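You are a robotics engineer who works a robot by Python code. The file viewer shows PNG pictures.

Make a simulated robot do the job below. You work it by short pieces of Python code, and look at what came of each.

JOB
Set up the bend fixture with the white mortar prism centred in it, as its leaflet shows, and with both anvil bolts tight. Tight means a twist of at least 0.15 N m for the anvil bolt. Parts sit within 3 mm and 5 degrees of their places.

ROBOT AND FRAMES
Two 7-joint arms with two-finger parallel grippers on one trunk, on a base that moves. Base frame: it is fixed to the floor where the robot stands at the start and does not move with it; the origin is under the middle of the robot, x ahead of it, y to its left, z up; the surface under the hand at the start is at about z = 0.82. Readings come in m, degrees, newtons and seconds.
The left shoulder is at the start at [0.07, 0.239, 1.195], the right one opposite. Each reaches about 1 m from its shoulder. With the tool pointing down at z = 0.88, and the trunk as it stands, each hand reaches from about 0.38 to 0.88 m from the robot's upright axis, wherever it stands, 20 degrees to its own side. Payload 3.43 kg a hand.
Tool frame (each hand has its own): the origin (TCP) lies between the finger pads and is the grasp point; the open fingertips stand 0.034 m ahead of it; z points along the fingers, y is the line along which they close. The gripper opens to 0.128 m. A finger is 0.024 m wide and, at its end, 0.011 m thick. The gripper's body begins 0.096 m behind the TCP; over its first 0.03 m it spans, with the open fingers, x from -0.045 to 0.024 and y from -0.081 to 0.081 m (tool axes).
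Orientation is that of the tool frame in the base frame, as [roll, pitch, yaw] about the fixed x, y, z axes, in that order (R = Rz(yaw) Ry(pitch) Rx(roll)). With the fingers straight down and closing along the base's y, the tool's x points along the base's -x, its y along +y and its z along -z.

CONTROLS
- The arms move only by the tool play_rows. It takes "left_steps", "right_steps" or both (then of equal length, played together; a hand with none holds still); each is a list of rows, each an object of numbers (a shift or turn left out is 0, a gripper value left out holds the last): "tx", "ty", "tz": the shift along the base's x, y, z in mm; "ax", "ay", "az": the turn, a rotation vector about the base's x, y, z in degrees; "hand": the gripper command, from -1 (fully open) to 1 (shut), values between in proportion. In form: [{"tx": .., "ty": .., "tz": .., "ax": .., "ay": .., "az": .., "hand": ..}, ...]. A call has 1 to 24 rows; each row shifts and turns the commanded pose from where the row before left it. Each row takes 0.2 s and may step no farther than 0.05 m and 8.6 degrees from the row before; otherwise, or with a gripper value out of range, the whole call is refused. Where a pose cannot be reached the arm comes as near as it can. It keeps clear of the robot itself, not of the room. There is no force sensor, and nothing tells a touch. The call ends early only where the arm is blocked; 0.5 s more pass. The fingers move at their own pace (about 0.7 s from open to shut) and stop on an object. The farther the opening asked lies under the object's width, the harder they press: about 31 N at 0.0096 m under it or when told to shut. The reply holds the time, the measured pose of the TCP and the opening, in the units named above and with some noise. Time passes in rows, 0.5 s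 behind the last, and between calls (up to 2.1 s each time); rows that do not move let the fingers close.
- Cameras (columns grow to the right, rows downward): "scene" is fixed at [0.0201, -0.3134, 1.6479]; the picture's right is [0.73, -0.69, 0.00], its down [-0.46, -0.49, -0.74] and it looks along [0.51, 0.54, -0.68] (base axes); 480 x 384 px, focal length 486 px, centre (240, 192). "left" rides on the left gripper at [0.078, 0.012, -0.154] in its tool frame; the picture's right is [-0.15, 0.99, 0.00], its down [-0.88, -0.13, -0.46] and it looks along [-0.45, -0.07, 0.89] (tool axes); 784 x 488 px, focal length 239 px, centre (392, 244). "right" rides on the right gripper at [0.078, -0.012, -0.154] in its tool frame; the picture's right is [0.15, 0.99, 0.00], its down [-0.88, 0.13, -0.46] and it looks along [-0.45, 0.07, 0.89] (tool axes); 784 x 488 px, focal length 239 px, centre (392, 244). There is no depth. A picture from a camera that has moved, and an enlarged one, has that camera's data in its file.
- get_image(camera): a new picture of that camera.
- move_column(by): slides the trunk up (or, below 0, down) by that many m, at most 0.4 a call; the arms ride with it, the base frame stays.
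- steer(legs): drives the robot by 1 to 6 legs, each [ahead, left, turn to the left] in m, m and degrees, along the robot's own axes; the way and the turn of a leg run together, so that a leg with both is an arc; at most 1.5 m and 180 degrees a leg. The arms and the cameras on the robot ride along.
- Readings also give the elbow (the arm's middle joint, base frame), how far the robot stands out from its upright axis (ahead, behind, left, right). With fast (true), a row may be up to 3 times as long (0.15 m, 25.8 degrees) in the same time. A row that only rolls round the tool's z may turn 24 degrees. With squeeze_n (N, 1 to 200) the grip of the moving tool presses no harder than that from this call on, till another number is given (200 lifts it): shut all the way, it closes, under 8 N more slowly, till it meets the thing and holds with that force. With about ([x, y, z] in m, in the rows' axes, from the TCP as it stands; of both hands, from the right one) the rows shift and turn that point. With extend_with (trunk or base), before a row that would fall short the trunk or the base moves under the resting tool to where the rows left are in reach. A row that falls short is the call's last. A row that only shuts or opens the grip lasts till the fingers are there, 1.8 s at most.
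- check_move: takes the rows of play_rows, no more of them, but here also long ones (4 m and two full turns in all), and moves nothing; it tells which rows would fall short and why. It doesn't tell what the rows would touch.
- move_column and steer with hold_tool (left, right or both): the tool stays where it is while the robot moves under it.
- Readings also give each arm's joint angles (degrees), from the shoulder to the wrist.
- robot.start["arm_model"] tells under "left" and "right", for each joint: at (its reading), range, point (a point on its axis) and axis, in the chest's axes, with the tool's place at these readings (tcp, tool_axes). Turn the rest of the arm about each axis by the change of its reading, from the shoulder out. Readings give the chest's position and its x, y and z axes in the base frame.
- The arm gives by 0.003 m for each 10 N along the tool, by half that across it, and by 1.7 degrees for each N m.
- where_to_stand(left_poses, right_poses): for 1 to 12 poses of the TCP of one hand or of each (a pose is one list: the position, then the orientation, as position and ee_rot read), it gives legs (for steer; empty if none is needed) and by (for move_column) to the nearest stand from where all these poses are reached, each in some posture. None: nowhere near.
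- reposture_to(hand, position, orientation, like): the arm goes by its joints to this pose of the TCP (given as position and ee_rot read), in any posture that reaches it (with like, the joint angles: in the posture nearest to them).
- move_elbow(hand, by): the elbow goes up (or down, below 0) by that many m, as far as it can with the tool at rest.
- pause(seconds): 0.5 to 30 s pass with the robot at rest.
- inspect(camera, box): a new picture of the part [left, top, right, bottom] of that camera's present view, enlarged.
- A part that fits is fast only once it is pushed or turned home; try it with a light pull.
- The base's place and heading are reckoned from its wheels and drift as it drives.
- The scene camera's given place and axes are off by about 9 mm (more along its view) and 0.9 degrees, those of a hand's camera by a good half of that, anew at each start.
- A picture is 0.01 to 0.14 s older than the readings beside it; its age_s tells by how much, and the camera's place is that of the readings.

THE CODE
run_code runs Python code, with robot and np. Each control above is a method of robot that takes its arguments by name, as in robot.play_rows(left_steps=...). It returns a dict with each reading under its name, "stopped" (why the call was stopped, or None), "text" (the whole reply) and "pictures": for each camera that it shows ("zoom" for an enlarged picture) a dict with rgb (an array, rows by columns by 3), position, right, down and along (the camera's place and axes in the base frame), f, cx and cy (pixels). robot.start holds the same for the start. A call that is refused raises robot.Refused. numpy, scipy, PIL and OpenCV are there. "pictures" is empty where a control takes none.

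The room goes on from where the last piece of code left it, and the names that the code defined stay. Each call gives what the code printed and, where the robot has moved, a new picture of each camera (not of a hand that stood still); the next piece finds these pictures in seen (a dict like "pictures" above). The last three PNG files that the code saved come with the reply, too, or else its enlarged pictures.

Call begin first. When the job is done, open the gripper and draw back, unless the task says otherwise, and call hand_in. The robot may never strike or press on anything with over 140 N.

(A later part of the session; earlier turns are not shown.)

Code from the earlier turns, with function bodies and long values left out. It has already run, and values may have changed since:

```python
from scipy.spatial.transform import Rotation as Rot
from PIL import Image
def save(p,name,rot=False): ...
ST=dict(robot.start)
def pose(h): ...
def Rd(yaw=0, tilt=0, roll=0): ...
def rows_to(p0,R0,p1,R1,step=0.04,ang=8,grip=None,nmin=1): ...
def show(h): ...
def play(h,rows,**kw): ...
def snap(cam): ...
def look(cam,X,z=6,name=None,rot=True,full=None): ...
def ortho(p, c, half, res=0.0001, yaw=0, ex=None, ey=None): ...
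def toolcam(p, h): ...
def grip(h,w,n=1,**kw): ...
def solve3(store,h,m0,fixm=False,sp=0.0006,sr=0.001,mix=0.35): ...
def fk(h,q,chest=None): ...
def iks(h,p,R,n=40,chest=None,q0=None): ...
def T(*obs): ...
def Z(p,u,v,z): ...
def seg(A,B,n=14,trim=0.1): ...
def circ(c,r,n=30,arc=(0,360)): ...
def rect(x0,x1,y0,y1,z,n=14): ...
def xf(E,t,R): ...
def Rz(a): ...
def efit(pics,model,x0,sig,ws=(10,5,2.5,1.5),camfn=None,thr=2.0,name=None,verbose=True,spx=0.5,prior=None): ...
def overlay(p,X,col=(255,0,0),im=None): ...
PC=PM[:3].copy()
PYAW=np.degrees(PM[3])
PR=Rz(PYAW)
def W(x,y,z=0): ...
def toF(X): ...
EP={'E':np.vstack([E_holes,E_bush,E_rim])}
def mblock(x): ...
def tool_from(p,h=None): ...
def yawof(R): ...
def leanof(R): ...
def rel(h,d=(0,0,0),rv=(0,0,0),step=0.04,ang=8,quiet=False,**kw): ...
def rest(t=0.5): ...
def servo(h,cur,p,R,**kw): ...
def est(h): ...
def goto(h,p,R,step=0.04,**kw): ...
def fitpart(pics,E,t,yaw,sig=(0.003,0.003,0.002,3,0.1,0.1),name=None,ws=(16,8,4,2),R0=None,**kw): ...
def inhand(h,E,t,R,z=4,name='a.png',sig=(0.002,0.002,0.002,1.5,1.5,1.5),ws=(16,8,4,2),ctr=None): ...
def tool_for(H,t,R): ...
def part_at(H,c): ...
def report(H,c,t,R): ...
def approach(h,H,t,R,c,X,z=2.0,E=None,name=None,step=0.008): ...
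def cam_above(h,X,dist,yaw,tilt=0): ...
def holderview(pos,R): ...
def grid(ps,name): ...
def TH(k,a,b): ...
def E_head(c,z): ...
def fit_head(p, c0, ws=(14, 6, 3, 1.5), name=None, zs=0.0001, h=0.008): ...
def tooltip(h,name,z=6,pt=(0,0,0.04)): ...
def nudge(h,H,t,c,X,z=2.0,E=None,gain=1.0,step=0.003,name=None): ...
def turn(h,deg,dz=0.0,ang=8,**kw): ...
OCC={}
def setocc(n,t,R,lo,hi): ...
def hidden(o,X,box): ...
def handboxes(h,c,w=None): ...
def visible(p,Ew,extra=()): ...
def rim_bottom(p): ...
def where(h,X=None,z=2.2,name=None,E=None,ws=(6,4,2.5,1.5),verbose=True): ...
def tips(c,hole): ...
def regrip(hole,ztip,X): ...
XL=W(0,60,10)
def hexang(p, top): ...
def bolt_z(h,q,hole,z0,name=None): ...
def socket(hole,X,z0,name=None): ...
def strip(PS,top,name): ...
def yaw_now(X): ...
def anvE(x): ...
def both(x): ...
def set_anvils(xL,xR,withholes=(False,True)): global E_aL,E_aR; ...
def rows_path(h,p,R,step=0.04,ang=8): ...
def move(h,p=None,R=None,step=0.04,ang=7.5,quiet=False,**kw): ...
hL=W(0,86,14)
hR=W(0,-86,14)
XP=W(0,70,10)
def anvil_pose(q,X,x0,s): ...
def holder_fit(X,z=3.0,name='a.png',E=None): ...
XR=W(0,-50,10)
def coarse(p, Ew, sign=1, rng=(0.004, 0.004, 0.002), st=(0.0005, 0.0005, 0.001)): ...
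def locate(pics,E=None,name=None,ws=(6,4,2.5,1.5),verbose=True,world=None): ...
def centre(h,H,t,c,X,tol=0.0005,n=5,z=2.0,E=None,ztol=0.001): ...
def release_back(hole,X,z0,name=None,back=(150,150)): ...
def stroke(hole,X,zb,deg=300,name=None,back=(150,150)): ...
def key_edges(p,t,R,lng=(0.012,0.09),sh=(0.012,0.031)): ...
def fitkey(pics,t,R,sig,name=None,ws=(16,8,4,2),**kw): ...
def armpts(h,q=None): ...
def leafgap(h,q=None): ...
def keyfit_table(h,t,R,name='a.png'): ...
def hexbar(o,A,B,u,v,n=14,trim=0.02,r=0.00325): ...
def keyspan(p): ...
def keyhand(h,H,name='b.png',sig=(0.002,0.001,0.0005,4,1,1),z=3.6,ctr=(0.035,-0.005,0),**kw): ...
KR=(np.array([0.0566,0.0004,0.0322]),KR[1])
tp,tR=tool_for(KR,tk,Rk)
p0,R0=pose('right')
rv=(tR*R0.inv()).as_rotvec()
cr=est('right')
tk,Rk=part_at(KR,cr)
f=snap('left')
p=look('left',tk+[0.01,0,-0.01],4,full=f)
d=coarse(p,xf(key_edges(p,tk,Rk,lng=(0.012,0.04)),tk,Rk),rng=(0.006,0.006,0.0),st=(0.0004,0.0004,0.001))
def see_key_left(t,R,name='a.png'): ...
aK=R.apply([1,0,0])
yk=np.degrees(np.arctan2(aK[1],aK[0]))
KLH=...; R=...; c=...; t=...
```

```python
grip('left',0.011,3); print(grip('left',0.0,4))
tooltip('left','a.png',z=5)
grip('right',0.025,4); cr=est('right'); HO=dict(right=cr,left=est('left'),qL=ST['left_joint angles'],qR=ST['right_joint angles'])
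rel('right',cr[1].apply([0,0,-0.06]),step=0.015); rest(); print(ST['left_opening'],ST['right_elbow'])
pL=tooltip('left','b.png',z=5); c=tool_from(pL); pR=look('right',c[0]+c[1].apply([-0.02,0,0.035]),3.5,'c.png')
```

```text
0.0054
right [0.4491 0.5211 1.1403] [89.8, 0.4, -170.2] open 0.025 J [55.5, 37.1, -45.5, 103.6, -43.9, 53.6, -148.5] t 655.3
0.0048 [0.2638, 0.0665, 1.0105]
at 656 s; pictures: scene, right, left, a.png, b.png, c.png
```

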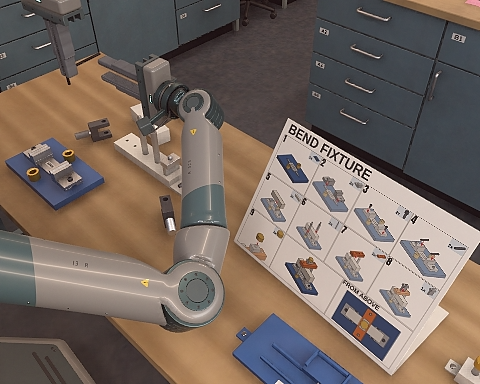

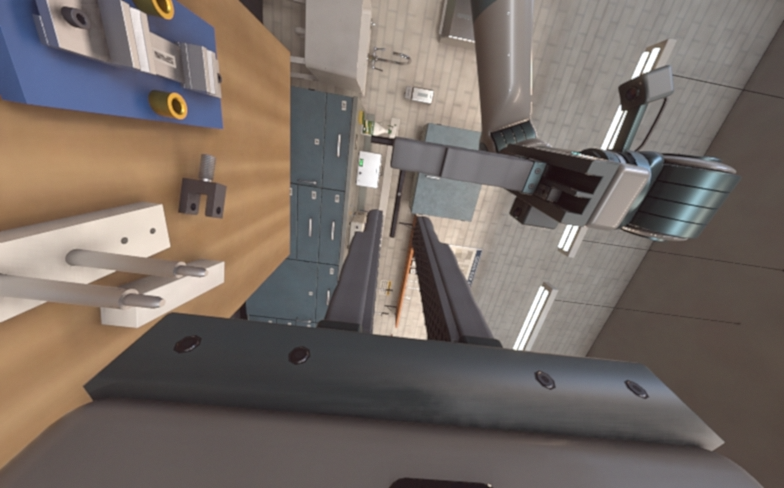

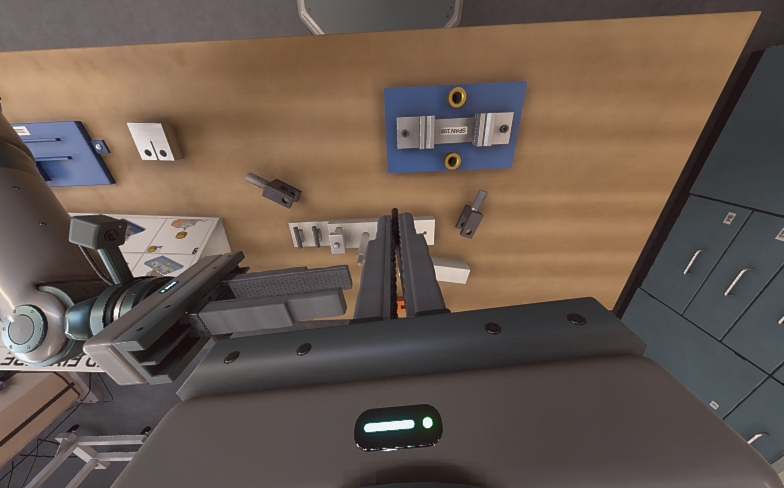

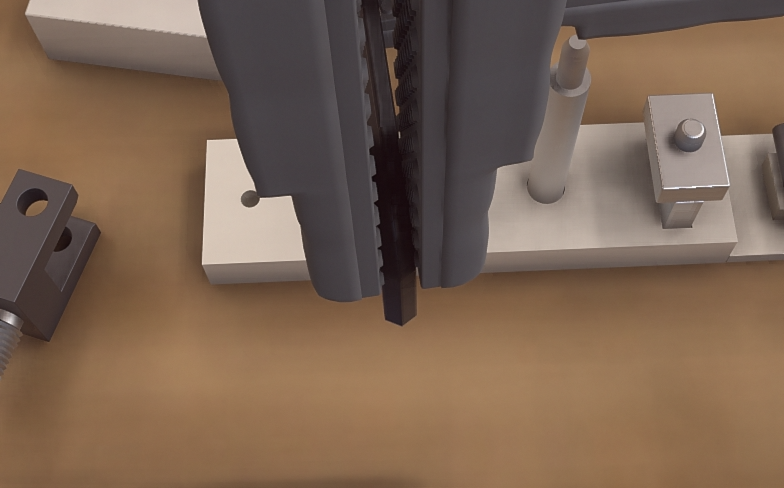

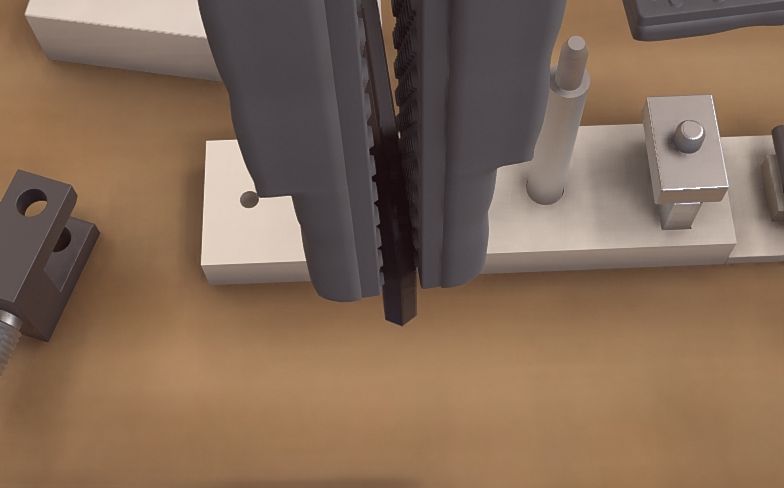

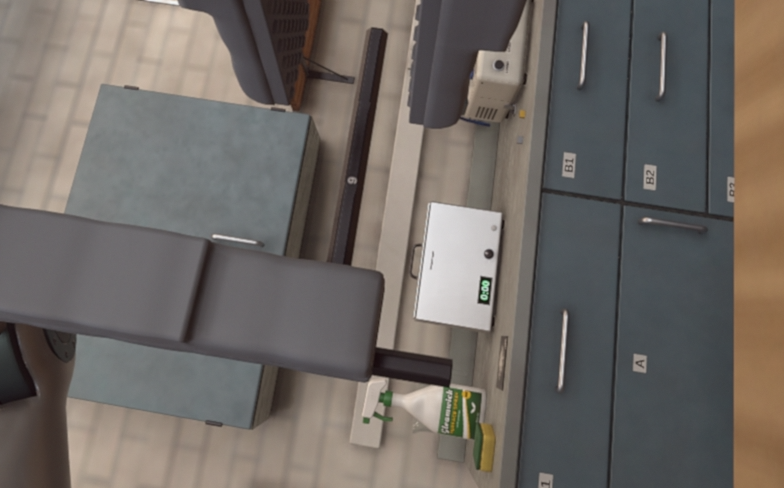

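```python
ex=c[1].apply([0,0,-1]); ey=c[1].apply([1,0,0])   # up = -tool z, left = +tool x
ctr=c[0]+c[1].apply([-0.005,0,0.035])
pR6=look('right',c[0]+c[1].apply([0,0,0.035]),6)
o=ortho(pR6,ctr,(0.025,0.035),0.0001,ex=ex,ey=ey); Image.fromarray(np.clip(o*1.5,0,255).astype('uint8')).save('a.png')
Rk_t=Rd(0).inv()*Rot.from_euler('x',90,degrees=True)
tw,Rw=part_at((np.array([0.008,0,0.019]),Rk_t),c)
d=coarse(pR,xf(key_edges(pR,tw,Rw,lng=(0.03,0.09),sh=(0.019,0.031)),tw,Rw),rng=(0.004,0.0001,0.004),st=(0.0004,0.0004,0.0004)); print(d)
tw,Rw=fitkey([pR],tw+d,Rw,(0.002,0.0001,0.002,0.05,2,0.05),name='b.png',ws=(6,4,2),lng=(0.03,0.09),sh=(0.019,0.031))
print(c[1].inv().apply(tw-c[0])*1000,((c[1].inv()*Rw)*Rk_t.inv()).as_rotvec(degrees=True))
q=toolcam(pL,'left')
for z_ in(0.050,0.051,0.052,0.053,0.054):
    print(z_,[np.round(Z(q,u,v,z_)[:2]*1000,2) for u,v in((401.5,326),(385.5,320),(416.5,315.5))])
```

```text
[-0.0004 -0.0001 -0.0032]
  efit n 64 good 64 of 64
  key [0.3769 0.5969 1.1388] turn [ 0.   -0.73 -0.  ] sd [0.06 0.1  0.11] [0.05 0.11 0.05]
[ 9.0266  0.0933 22.5642] [ 0.1296 -0.7185  0.0023]
0.05 [array([11.94,  0.46]), array([10.38,  3.16]), array([10.39, -2.51])]
0.051 [array([11.6 ,  0.43]), array([10.04,  3.14]), array([10.04, -2.56])]
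0.052 [array([11.26,  0.39]), array([9.69, 3.12]), array([ 9.69, -2.61])]
0.053 [array([10.92,  0.36]), array([9.34, 3.1 ]), array([ 9.35, -2.66])]
0.054 [array([10.59,  0.33]), array([9.  , 3.07]), array([ 9. , -2.7])]
at 656 s; pictures: a.png, b.png
```

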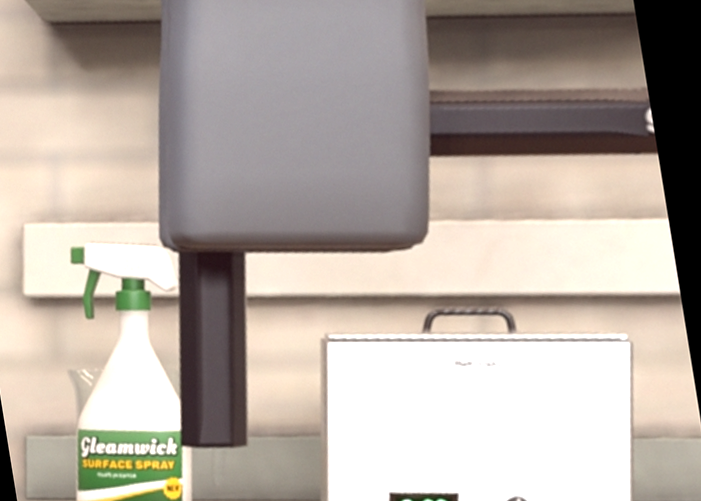

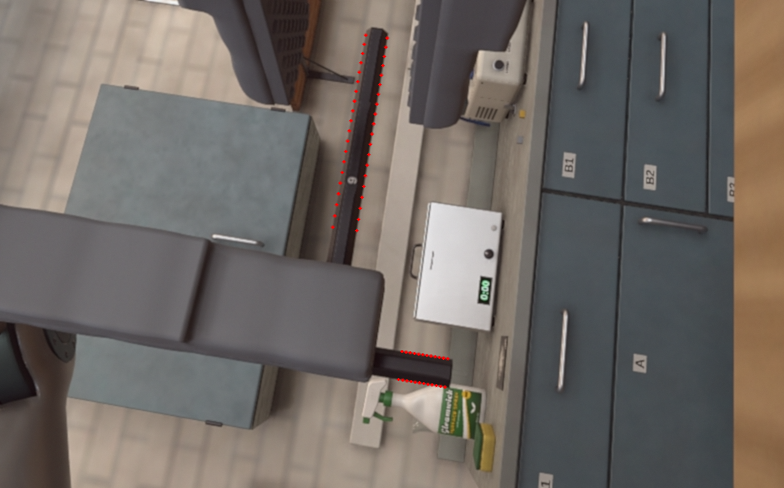

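```python
rel('right',[-0.04,-0.07,0.03],step=0.02); print(ST['right_elbow'],leafgap('right'))
HK=(np.array([0.0075,0.00025,0.0534]),Rot.from_euler('y',-0.7,degrees=True)*Rd(0).inv())
def register(views,h='left'):
    global PC,PYAW,PR,hL,hR,XL,XR,XP
    D=[]
    for pos,R in views:
        move(h,pos,R,quiet=True); rest(); f=snap(h); p=look(h,W(0,0,10),2.2,full=f)
        El=xf(visible(p,xf(np.vstack([EP['E']]+rim_bottom(p)),PC,PR))-np.r_[PC,0,0,0],0,PR.inv())
        d=coarse(p,xf(El,PC,PR),rng=(0.008,0.008,0.002),st=(0.0006,0.0006,0.001))
        t,R_=fitpart([p],El,PC+d,PYAW,sig=(0.003,0.003,0.003,1,0.1,0.1),ws=(6,4,2.5,1.5))
        a=tool_from(p)[0]; b=pose(h)[0]; D.append(np.r_[t+0.35*(b-a),R_.as_euler('ZYX',degrees=True)[0]])
    D=np.array(D); m=D.mean(0); print('plate',m,'spread',D.std(0),'was',PC,PYAW)
    old=(PC.copy(),PR); dR=Rz(m[3])*PR.inv(); PC=m[:3].copy(); PYAW=m[3]; PR=Rz(PYAW)
    for k,(t,R,lo,hi) in list(OCC.items()): OCC[k]=(PC+dR.apply(t-old[0]),dR*R,lo,hi)
    hL=W(0,86,14); hR=W(0,-86,14); XL=W(0,60,10); XR=W(0,-50,10); XP=W(0,70,10)
    return lambda X:PC+dR.apply(np.array(X)-old[0])
MAP1=register([([0.39,0.70,1.02],Rd(10)),([0.36,0.76,1.0],Rd(60)),([0.31,0.79,0.98],Rd(106))])
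```

```text
right [0.4093 0.4505 1.1695] [89.8, 0.3, -170.3] open 0.025 J [53.1, 47.0, -39.9, 110.5, -37.6, 55.7, -147.3] t 657.4
[0.2223, 0.0067, 1.0271] 0.224
  efit n 360 good 358 of 360
  part [0.317  0.7032 0.8393] ypr [4.19 0.01 0.08] sd [0.03 0.03 0.12] [0.03 0.05 0.07]
  efit n 347 good 347 of 358
  part [0.3183 0.7029 0.8396] ypr [4.15 0.03 0.01] sd [0.03 0.03 0.1 ] [0.03 0.05 0.07]
  efit n 303 good 300 of 353
  part [0.3186 0.7044 0.84  ] ypr [4.19 0.04 0.04] sd [0.03 0.04 0.12] [0.03 0.07 0.07]
plate [0.3179 0.7033 0.8395 4.178 ] spread [0.0004 0.0005 0.0002 0.0164] was [0.3173 0.7022 0.8397] 4.033622877720996
at 664 s; pictures: scene, right, left, 1353_zoom.png, 1357_zoom.png, 1361_zoom.png
```

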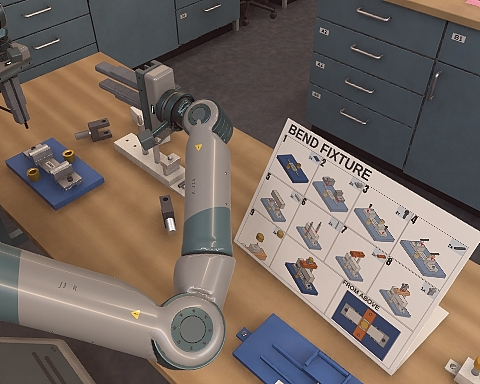

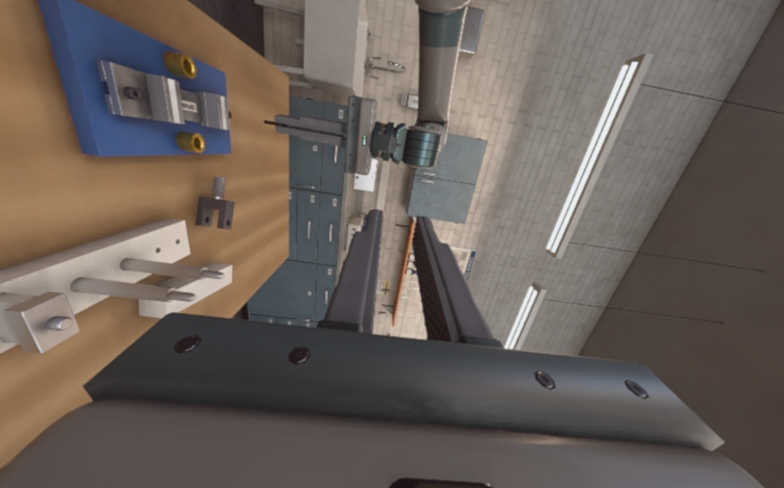

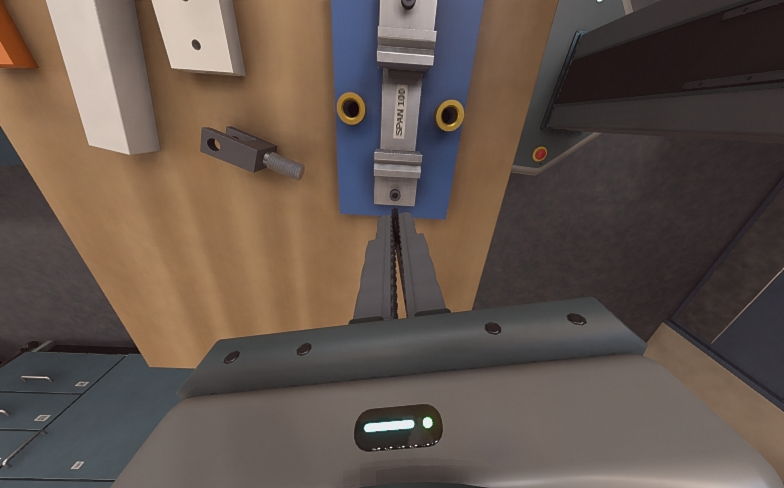

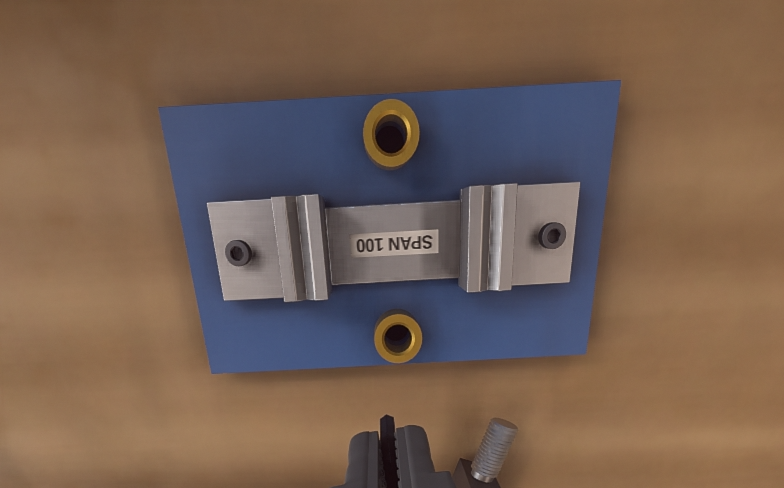

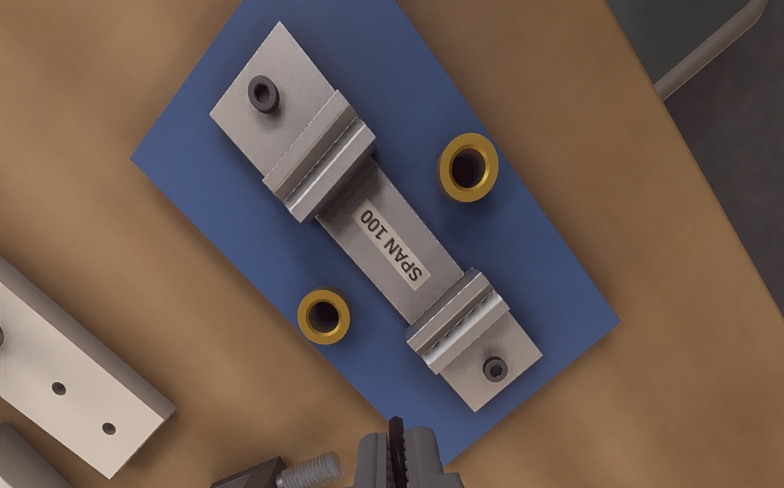

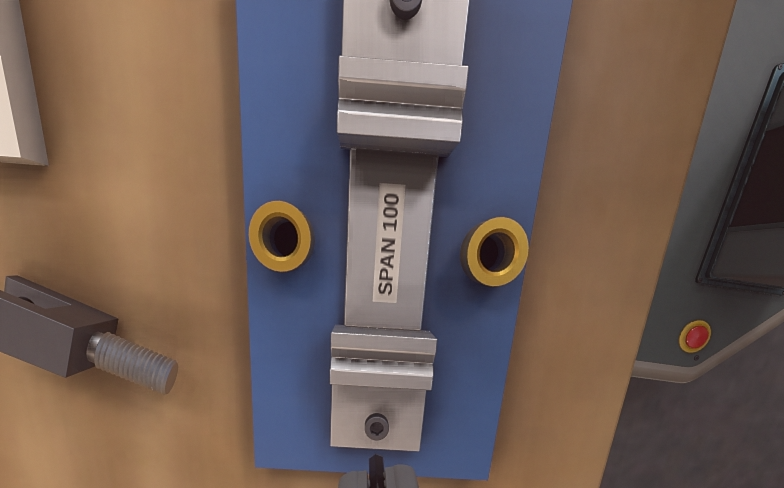

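```python
sL=W(0,86,21.8); sR=W(0,-86,21.8)
tp,tR=tool_for(HK,sL+[0,0,0.025],Rz(106)); move('left',tp,tR,step=0.015); rest()
c,a,p=socket(hL,XL,0.0078,'a.png'); print(hexang(p,sL))
Image.fromarray(np.clip(ortho(p,sL,0.008,0.00004)*2.2,0,255).astype('uint8')).save('b.png')
RKk=Rz(60+a)
c,q=approach('left',HK,sL+[0,0,0.005],RKk,c,XL); report(HK,c,sL,RKk)
c=centre('left',HK,sL+[0,0,0.002],c,XL,tol=0.0003); report(HK,c,sL,RKk)
tooltip('left','c.png',pt=HK[0])
```

```text
left [0.3096 0.7967 0.9405] [-179.9, -0.6, -73.8] open 0.0048 J [105.9, 54.1, -112.9, 137.2, -91.4, 75.9, 7.3] t 665.5
  yaw 106.25 hex 46.7 tips [-1.73  7.45 53.47] lean [ 0.26 -0.55] J7 7.3 open 0.0048
47.0
  efit n 220 good 219 of 340
  cam shift [-1.07 -0.55  0.22] [0.01 0.02 0.03] sd [0.23 0.22 0.11]
  asked [  0.33   0.23 -21.36] got [  0.42   1.21 -21.09]
  off (fixture mm) [0.09 1.11 5.26] rot [ 0.15 -0.07 -0.44]
  now [ 0.43 -0.22 -0.37]
  now [ 0.44 -0.16 -0.37]
  now [-0.17  0.27 -0.16]
  now [ 0.1  -0.47 -0.79]
  now [ 0.05 -0.36 -0.81]
  off (fixture mm) [ 0.05 -0.36  1.19] rot [-0.    0.05 -0.46]
at 673 s; pictures: scene, left, a.png, b.png, c.png
```

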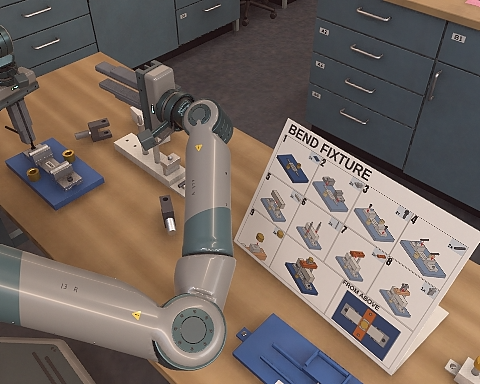

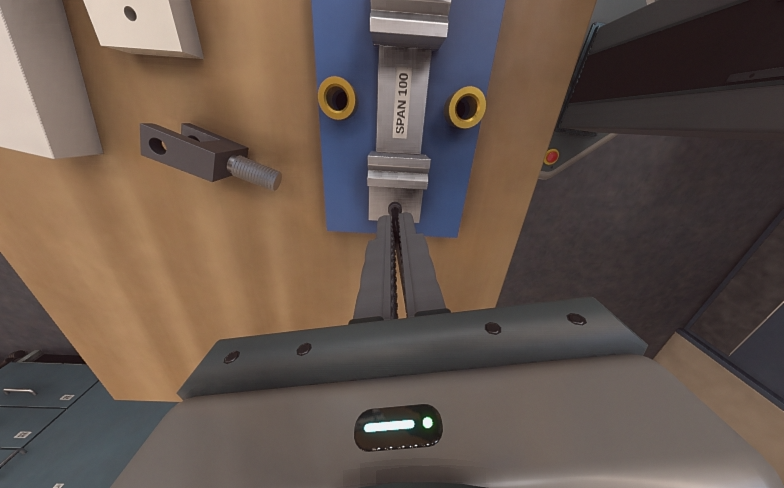

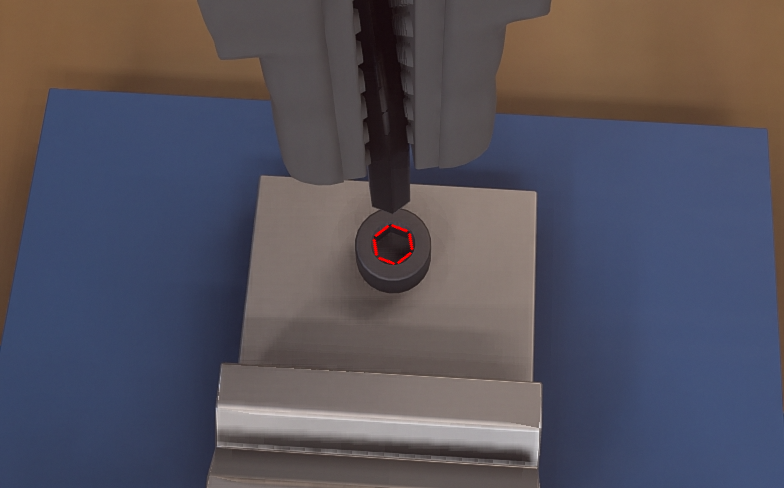

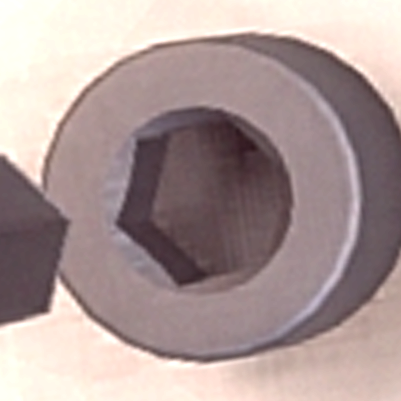

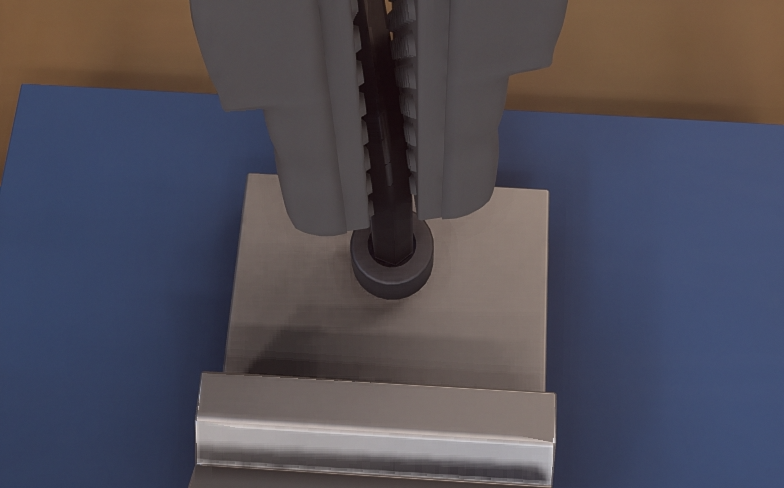

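```python
c,q=nudge('left',HK,sL+[0,0,-0.0023],c,XL,gain=0.6,step=0.001); report(HK,c,sL,RKk)
tooltip('left','c.png',pt=HK[0])
```

```text
efit n 218 good 217 of 339
  cam shift [ 0.04 -0.98 -0.32] [ 0.01 -0.01  0.05] sd [0.22 0.21 0.11]
  asked [-0.03  0.22 -3.49] got [ 0.02 -0.03 -2.42]
  off (fixture mm) [ 0.06 -0.39 -1.23] rot [-0.06  0.02 -0.47]
at 674 s; pictures: scene, c.png
```

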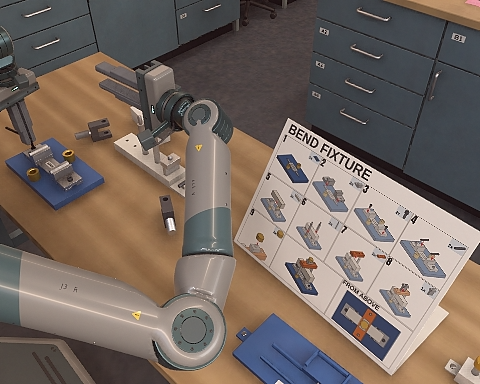

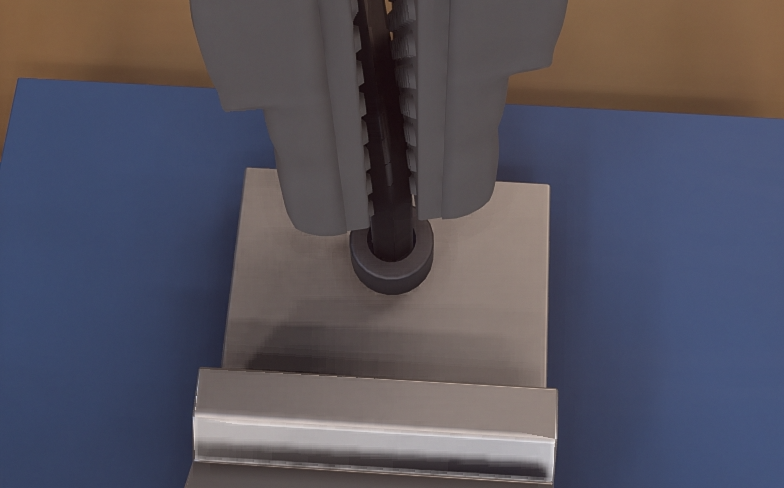

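```python
for k in range(3):
    z0=(part_at(HK,c)[0]-sL)[2]
    rel('left',[0,0,-0.0014],quiet=True); rest(); c,q=where('left',XL,z=2.0,verbose=False); report(HK,c,sL,RKk)
    if z0-(part_at(HK,c)[0]-sL)[2]<0.0004: break
tooltip('left','c.png',pt=HK[0])
```

```text
off (fixture mm) [ 0.04 -0.41 -2.88] rot [ 0.11 -0.14 -0.44]
  off (fixture mm) [ 0.04 -0.4  -2.91] rot [-0.17 -0.18 -0.43]
at 676 s; pictures: scene, c.png
```

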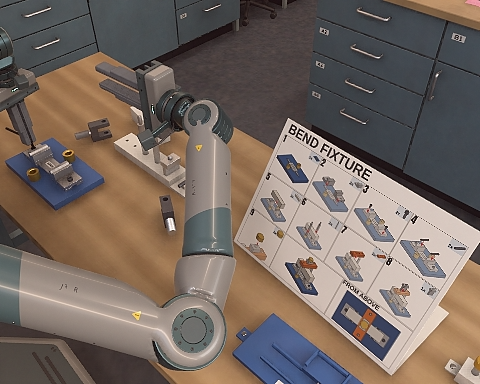

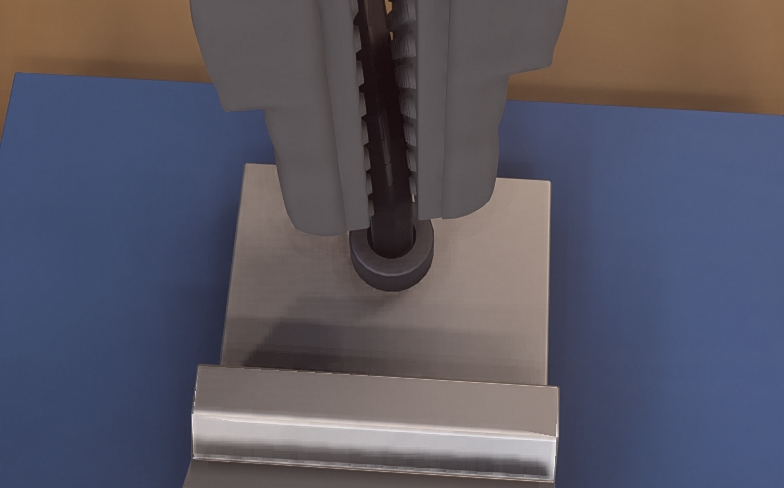

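```python
def keyturn(s,X,steps,c,y0=None,cmd=0):
    y0=yawof(c[1]) if y0 is None else y0
    for a in steps:
        ab=part_at(HK,c)[0]-c[0]; ab[2]=0
        r=play('left',[dict(az=float(a/2)),dict(az=float(a/2))],about=[float(x) for x in ab]); rest(); cmd+=a
        c,q=where('left',X,z=2.0,verbose=False); dy=(yawof(c[1])-y0+180)%360-180
        print('cmd %.0f got %.2f lag %.2f open %.4f tip'%(cmd,dy,dy-cmd,ST['left_opening']),np.round(PR.inv().apply(part_at(HK,c)[0]-s)*1000,2),'lean',leanof(c[1]))
        if r['stopped'] or dy-cmd>0.9 or ST['left_opening']>0.0060: break
    return c,y0,cmd
c,y0,cmd=keyturn(sL,XL,[-4]*5,c)
tooltip('left','c.png',z=3,pt=(-0.02,0,0.03))
```

```text
cmd -4 got -3.50 lag 0.50 open 0.0048 tip [-0.13 -0.53 -2.92] lean [ 0.34 -1.13]
cmd -8 got -7.25 lag 0.75 open 0.0052 tip [-0.1  -0.53 -2.91] lean [ 0.59 -0.83]
cmd -12 got -11.31 lag 0.69 open 0.0052 tip [-0.06 -0.53 -2.89] lean [ 0.43 -0.59]
cmd -16 got -15.22 lag 0.78 open 0.0052 tip [-0.15 -0.62 -2.93] lean [ 0.23 -0.82]
cmd -20 got -19.20 lag 0.80 open 0.0052 tip [-0.13 -0.62 -3.01] lean [ 0.34 -0.92]
at 683 s; pictures: scene, left, c.png
```

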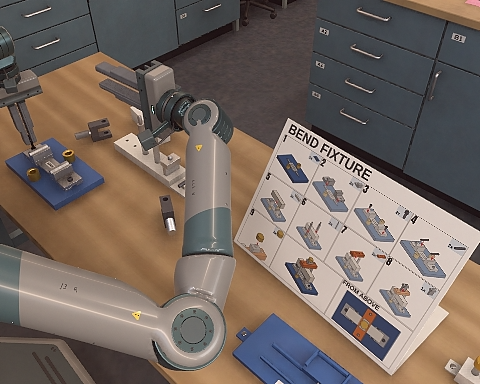

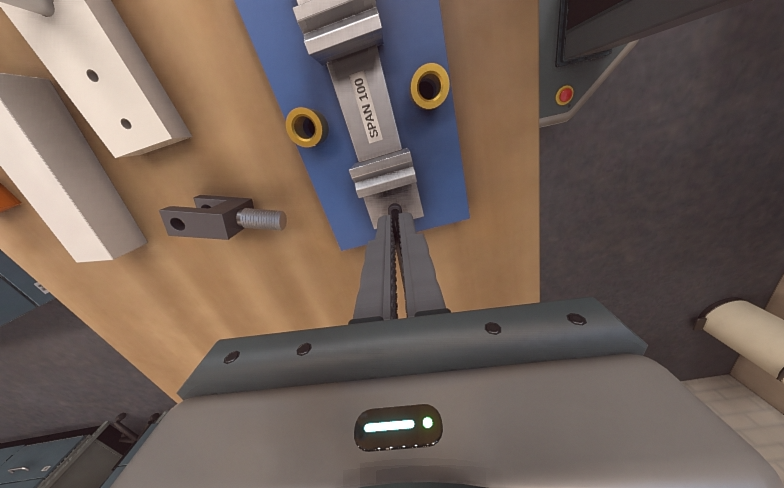

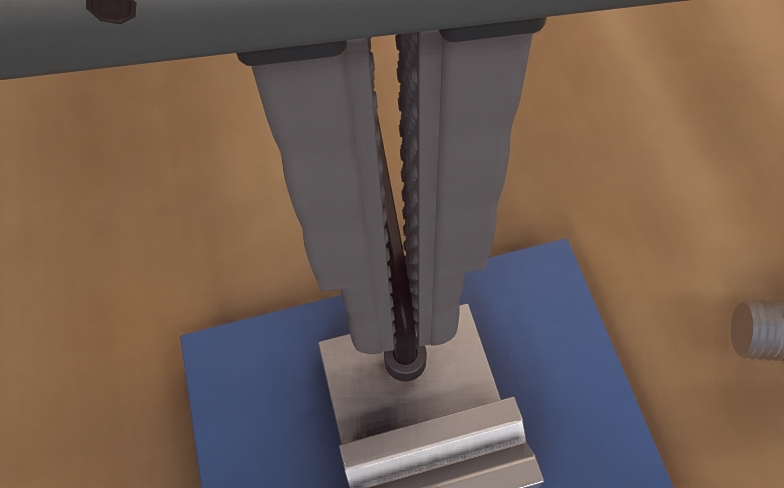

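```python
def keyturn(s,X,steps,c,y0=None,cmd=0,maxlag=1.2,maxopen=0.0062):
    y0=yawof(c[1]) if y0 is None else y0
    for a in steps:
        ab=part_at(HK,c)[0]-c[0]; ab[2]=0
        r=play('left',[dict(az=float(a/2)),dict(az=float(a/2))],about=[float(x) for x in ab]); rest(); cmd+=a
        c,q=where('left',X,z=2.0,verbose=False); dy=(yawof(c[1])-y0+180)%360-180
        print('cmd %.1f got %.2f lag %.2f open %.4f tip'%(cmd,dy,dy-cmd,ST['left_opening']),np.round(PR.inv().apply(part_at(HK,c)[0]-s)*1000,2),'lean',leanof(c[1]),ST['left_joint angles'][6])
        if r['stopped'] or dy-cmd>maxlag or ST['left_opening']>maxopen: break
    return c,y0,cmd
c,y0,cmd=keyturn(sL,XL,[-6]*6,c,y0,cmd)
tooltip('left','c.png',z=3,pt=(-0.02,0,0.03))
```

```text
cmd -26.0 got -25.00 lag 1.00 open 0.0052 tip [-0.22 -0.63 -2.9 ] lean [ 0.23 -0.93] -17.9
cmd -32.0 got -31.25 lag 0.75 open 0.0053 tip [-0.34 -0.61 -2.95] lean [-0.21 -0.97] -24.5
cmd -38.0 got -36.90 lag 1.10 open 0.0053 tip [-0.39 -0.55 -2.94] lean [-0.16 -0.93] -30.1
cmd -44.0 got -43.03 lag 0.97 open 0.0053 tip [-0.46 -0.48 -2.86] lean [-0.25 -0.97] -36.5
cmd -50.0 got -48.93 lag 1.07 open 0.0057 tip [-0.5  -0.45 -2.96] lean [-0.23 -1.15] -42.6
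cmd -56.0 got -54.84 lag 1.16 open 0.0058 tip [-0.51 -0.4  -2.92] lean [-0.28 -1.15] -48.6
at 691 s; pictures: scene, left, c.png
```

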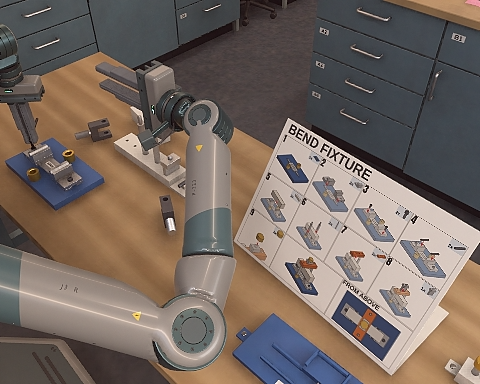

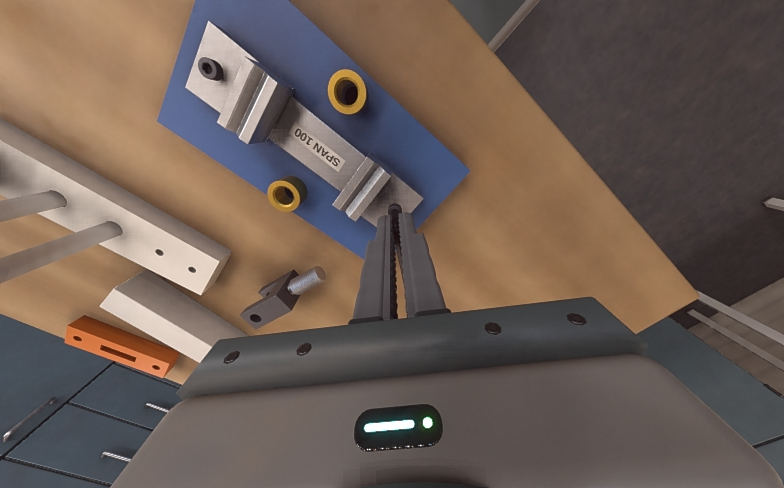

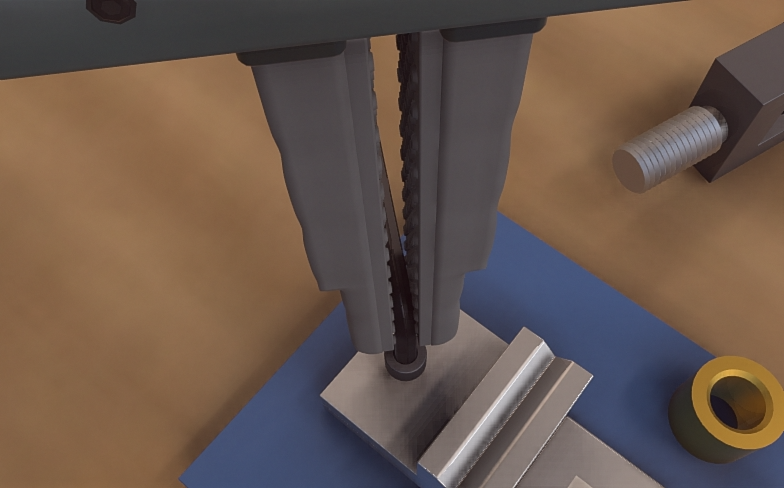

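```python
c,y0,cmd=keyturn(sL,XL,[1.0]*4,c,y0,cmd,maxlag=3,maxopen=0.01)
rel('left',[0,0,0.010],step=0.002,quiet=True); rel('left',[0,0,0.02],step=0.01); rest()
c,a,p=socket(hL,XL,0.0078,'a.png'); print(hexang(p,sL)); c,q=where('left',XL,z=2.0,verbose=False)
tooltip('left','c.png',pt=HK[0])
```

```text
cmd -55.0 got -54.24 lag 0.76 open 0.0057 tip [-0.46 -0.41 -2.96] lean [-0.17 -0.9 ] -47.7
cmd -54.0 got -53.45 lag 0.55 open 0.0055 tip [-0.46 -0.39 -2.92] lean [-0.44 -0.94] -47.2
cmd -53.0 got -52.80 lag 0.20 open 0.0055 tip [-0.39 -0.41 -2.9 ] lean [-0.09 -0.9 ] -46.2
cmd -52.0 got -51.88 lag 0.12 open 0.0055 tip [-0.4  -0.4  -2.97] lean [-0.23 -0.98] -45.6
left [0.3151 0.7963 0.9399] [-180.0, -0.6, -125.6] open 0.0054 J [107.1, 53.3, -114.8, 135.6, -90.4, 74.6, -46.0] t 698.2
  yaw 54.36 hex 59.3 tips [ 4.18  6.79 52.87] lean [-0.38 -0.55] J7 -46.0 open 0.0054
0.0
at 699 s; pictures: scene, left, a.png, c.png
```

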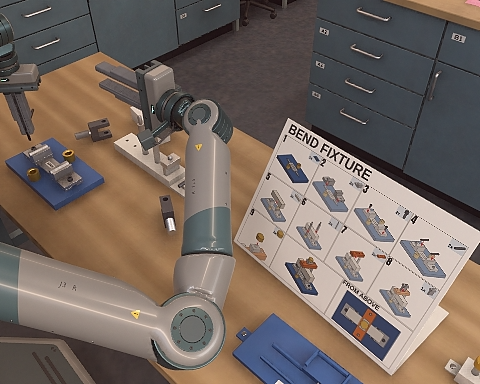

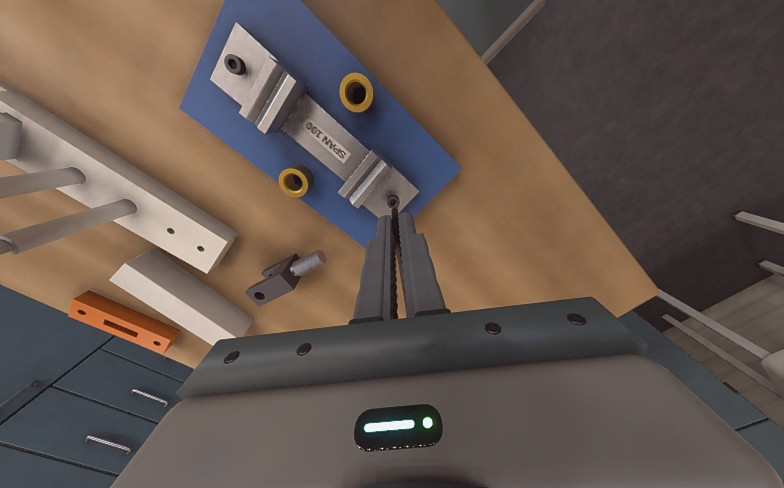

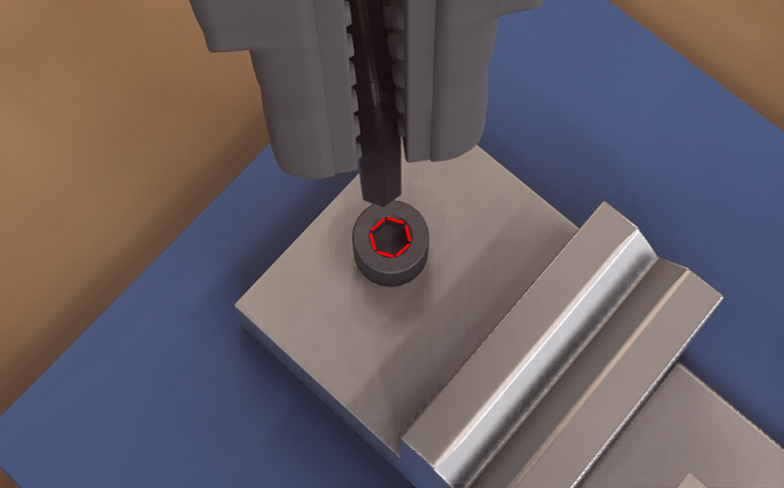

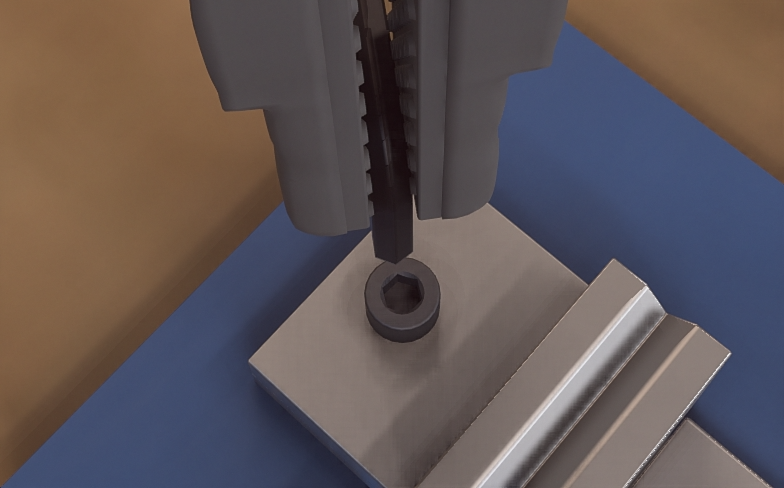

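```python
p=tooltip('left',None,pt=HK[0]); q=toolcam(p,'left'); print([np.round(Z(q,u,v,0.0534)[:2]*1000,2) for u,v in((396,263.5),(375.5,256),(413,252))])
rel('left',[0,0,0.025],quiet=True)
tp,tR=tool_for(HK,sR+[0,0,0.05],Rz(194)); move('left',tp,tR)
tp,tR=tool_for(HK,sR+[0,0,0.025],Rz(194)); move('left',tp,tR,step=0.015); rest()
c,a,p=socket(hR,XR,0.0078,'a.png'); print(hexang(p,sR))
RKk=Rz(180+a)
c,q=approach('left',HK,sR+[0,0,0.005],RKk,c,XR); report(HK,c,sR,RKk)
c=centre('left',HK,sR+[0,0,0.0022],c,XR,tol=0.00035); report(HK,c,sR,RKk)
tooltip('left','c.png',pt=HK[0])
```

```text
[array([10.64,  0.09]), array([8.97, 3.03]), array([ 9.21, -2.77])]
left [0.3178 0.617  0.9642] [-179.8, -0.4, 14.2] open 0.0054 J [109.3, 23.7, -110.5, 129.2, -84.1, 69.9, 115.1] t 703.9
left [0.3149 0.6138 0.9399] [179.8, -0.7, 14.2] open 0.0054 J [107.4, 22.9, -112.6, 129.6, -88.1, 68.1, 117.0] t 704.7
  yaw -165.85 hex 13.7 tips [-6.89 -1.58 53.17] lean [0.64 0.04] J7 116.9 open 0.0054
12.0
  efit n 326 good 324 of 327
  cam shift [ 0.99 -1.25  0.9 ] [-0.    0.03 -0.01] sd [0.21 0.16 0.14]
  asked [ -0.82   0.48 -21.07] got [ -0.13  -0.36 -21.29]
  off (fixture mm) [ 0.96 -0.6   4.82] rot [ 0.26 -0.29 -0.04]
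  now [-0.24  0.15  0.45]
  off (fixture mm) [-0.24  0.15  2.65] rot [ 0.27 -0.29 -0.05]
at 708 s; pictures: scene, left, a.png, c.png
```

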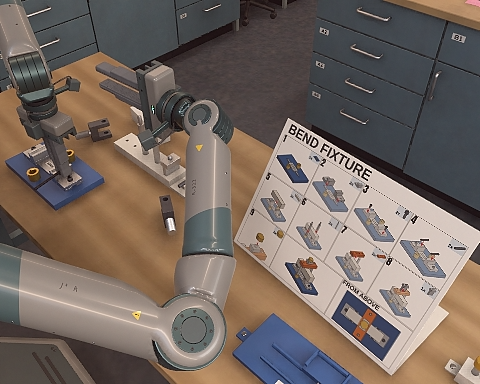

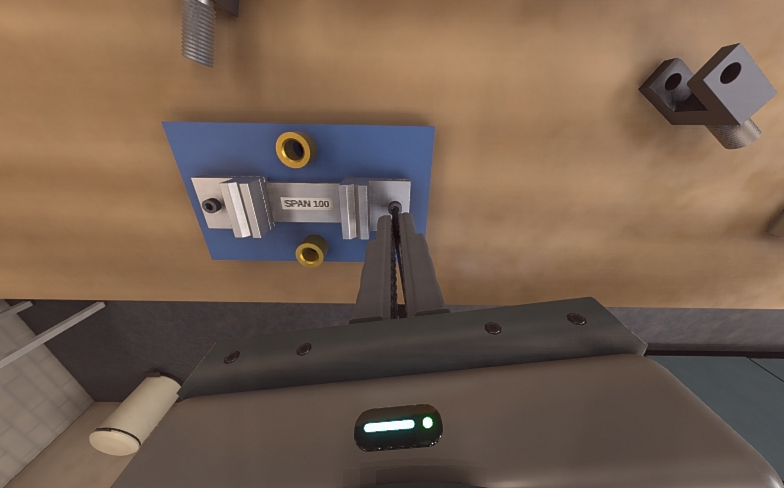

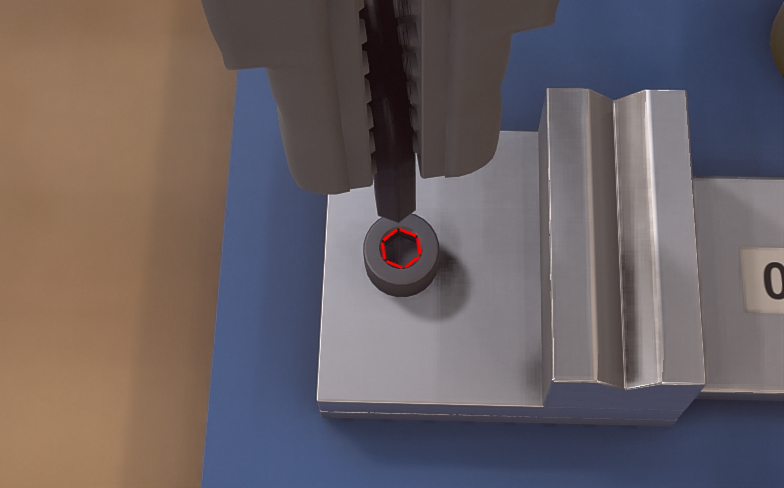

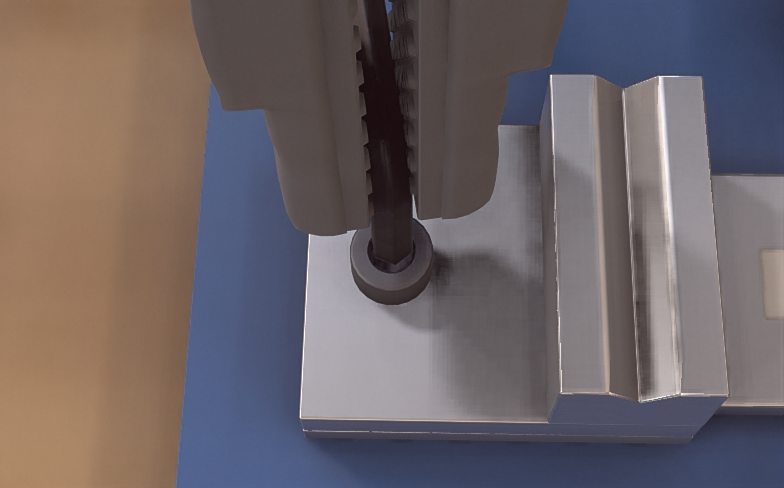

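```python
HK=(np.array([0.0070,0.0001,0.0534]),Rot.from_euler('z',-2.2,degrees=True)*HK[1])
c,q=approach('left',HK,sR+[0,0,0.0024],RKk,c,XR); report(HK,c,sR,RKk); print(yawof(c[1]))
c=centre('left',HK,sR+[0,0,0.0022],c,XR,tol=0.00035); report(HK,c,sR,RKk)
c,q=nudge('left',HK,sR+[0,0,-0.0015],c,XR,gain=0.6,step=0.001); report(HK,c,sR,RKk)
for k in range(3):
    z0=(part_at(HK,c)[0]-sR)[2]
    rel('left',[0,0,-0.0014],quiet=True); rest(); c,q=where('left',XR,z=2.0,verbose=False); report(HK,c,sR,RKk)
    if z0-(part_at(HK,c)[0]-sR)[2]<0.0004: break
tooltip('left','c.png',pt=HK[0])
```

```text
efit n 323 good 321 of 325
  cam shift [ 0.47 -1.44 -0.45] [ 0.04  0.   -0.04] sd [0.2  0.15 0.14]
  asked [ 1.   0.3 -0.2] got [ 1.09  0.15 -0.36]
  off (fixture mm) [-0.14 -0.26  2.2 ] rot [-0.12  0.25 -0.06]
-168.557389036398
  off (fixture mm) [-0.14 -0.26  2.2 ] rot [-0.12  0.25 -0.06]
  efit n 321 good 319 of 323
  cam shift [ 0.23 -2.43  0.18] [ 0.05  0.08 -0.01] sd [0.2  0.15 0.14]
  asked [ 0.09  0.16 -3.7 ] got [ 0.2   0.26 -3.54]
  off (fixture mm) [ 0.06 -0.01 -1.34] rot [-0.02  0.18 -0.03]
  off (fixture mm) [ 0.02  0.03 -2.91] rot [-0.01  0.23 -0.07]
  off (fixture mm) [ 0.    0.03 -2.81] rot [-0.09 -0.08  0.01]
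at 713 s; pictures: scene, left, c.png
```

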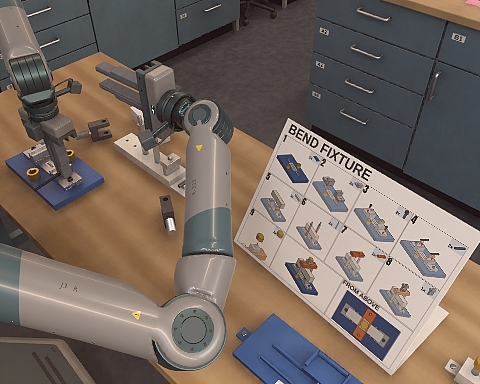

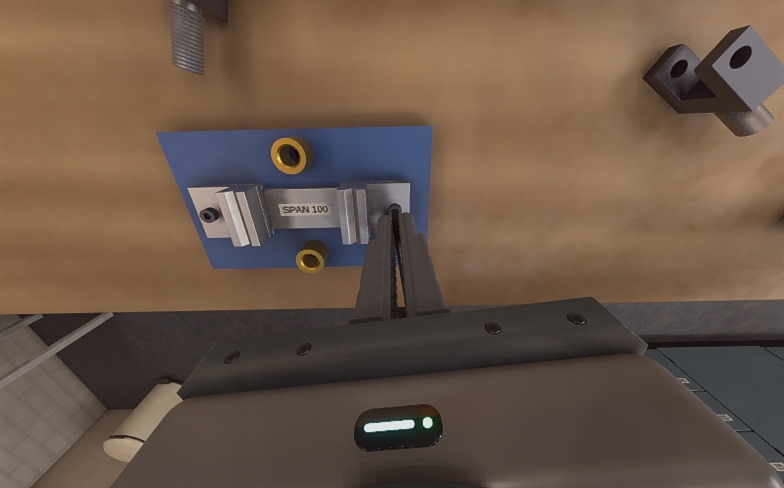

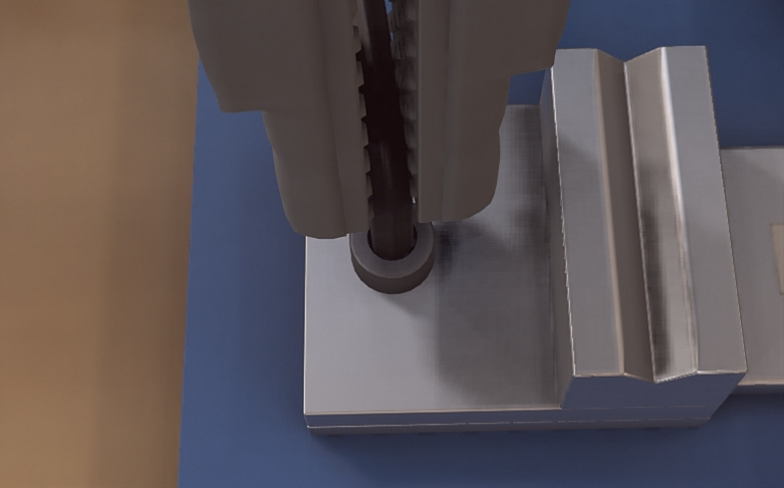

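```python
c,y0,cmd=keyturn(sR,XR,[-4,-4]+[-6]*9,c,maxlag=1.3,maxopen=0.00575)
```

```text
cmd -4.0 got -3.88 lag 0.12 open 0.0054 tip [ 0.04  0.04 -2.79] lean [ 0.68 -0.02] 111.9
cmd -8.0 got -7.65 lag 0.35 open 0.0053 tip [-0.05  0.09 -2.91] lean [0.72 0.14] 108.2
cmd -14.0 got -13.54 lag 0.46 open 0.0053 tip [-0.08  0.08 -2.97] lean [0.42 0.1 ] 101.8
cmd -20.0 got -19.33 lag 0.67 open 0.0053 tip [-0.04  0.12 -2.82] lean [0.61 0.15] 96.2
cmd -26.0 got -25.63 lag 0.37 open 0.0053 tip [-0.09  0.1  -2.97] lean [ 0.61 -0.03] 89.7
cmd -32.0 got -31.42 lag 0.58 open 0.0054 tip [-0.11  0.15 -2.99] lean [ 0.72 -0.05] 83.9
cmd -38.0 got -37.48 lag 0.52 open 0.0054 tip [-0.09  0.06 -2.5 ] lean [ 0.47 -0.03] 77.4
cmd -44.0 got -43.45 lag 0.55 open 0.0054 tip [-0.08 -0.05 -2.53] lean [ 0.61 -0.02] 71.6
cmd -50.0 got -49.27 lag 0.73 open 0.0054 tip [-0.13 -0.07 -2.63] lean [ 0.34 -0.08] 65.4
cmd -56.0 got -54.94 lag 1.06 open 0.0058 tip [-0.16 -0.13 -2.71] lean [ 0.69 -0.23] 59.8
at 726 s; pictures: scene, left, 1563_zoom.png, 1567_zoom.png, 1571_zoom.png
```

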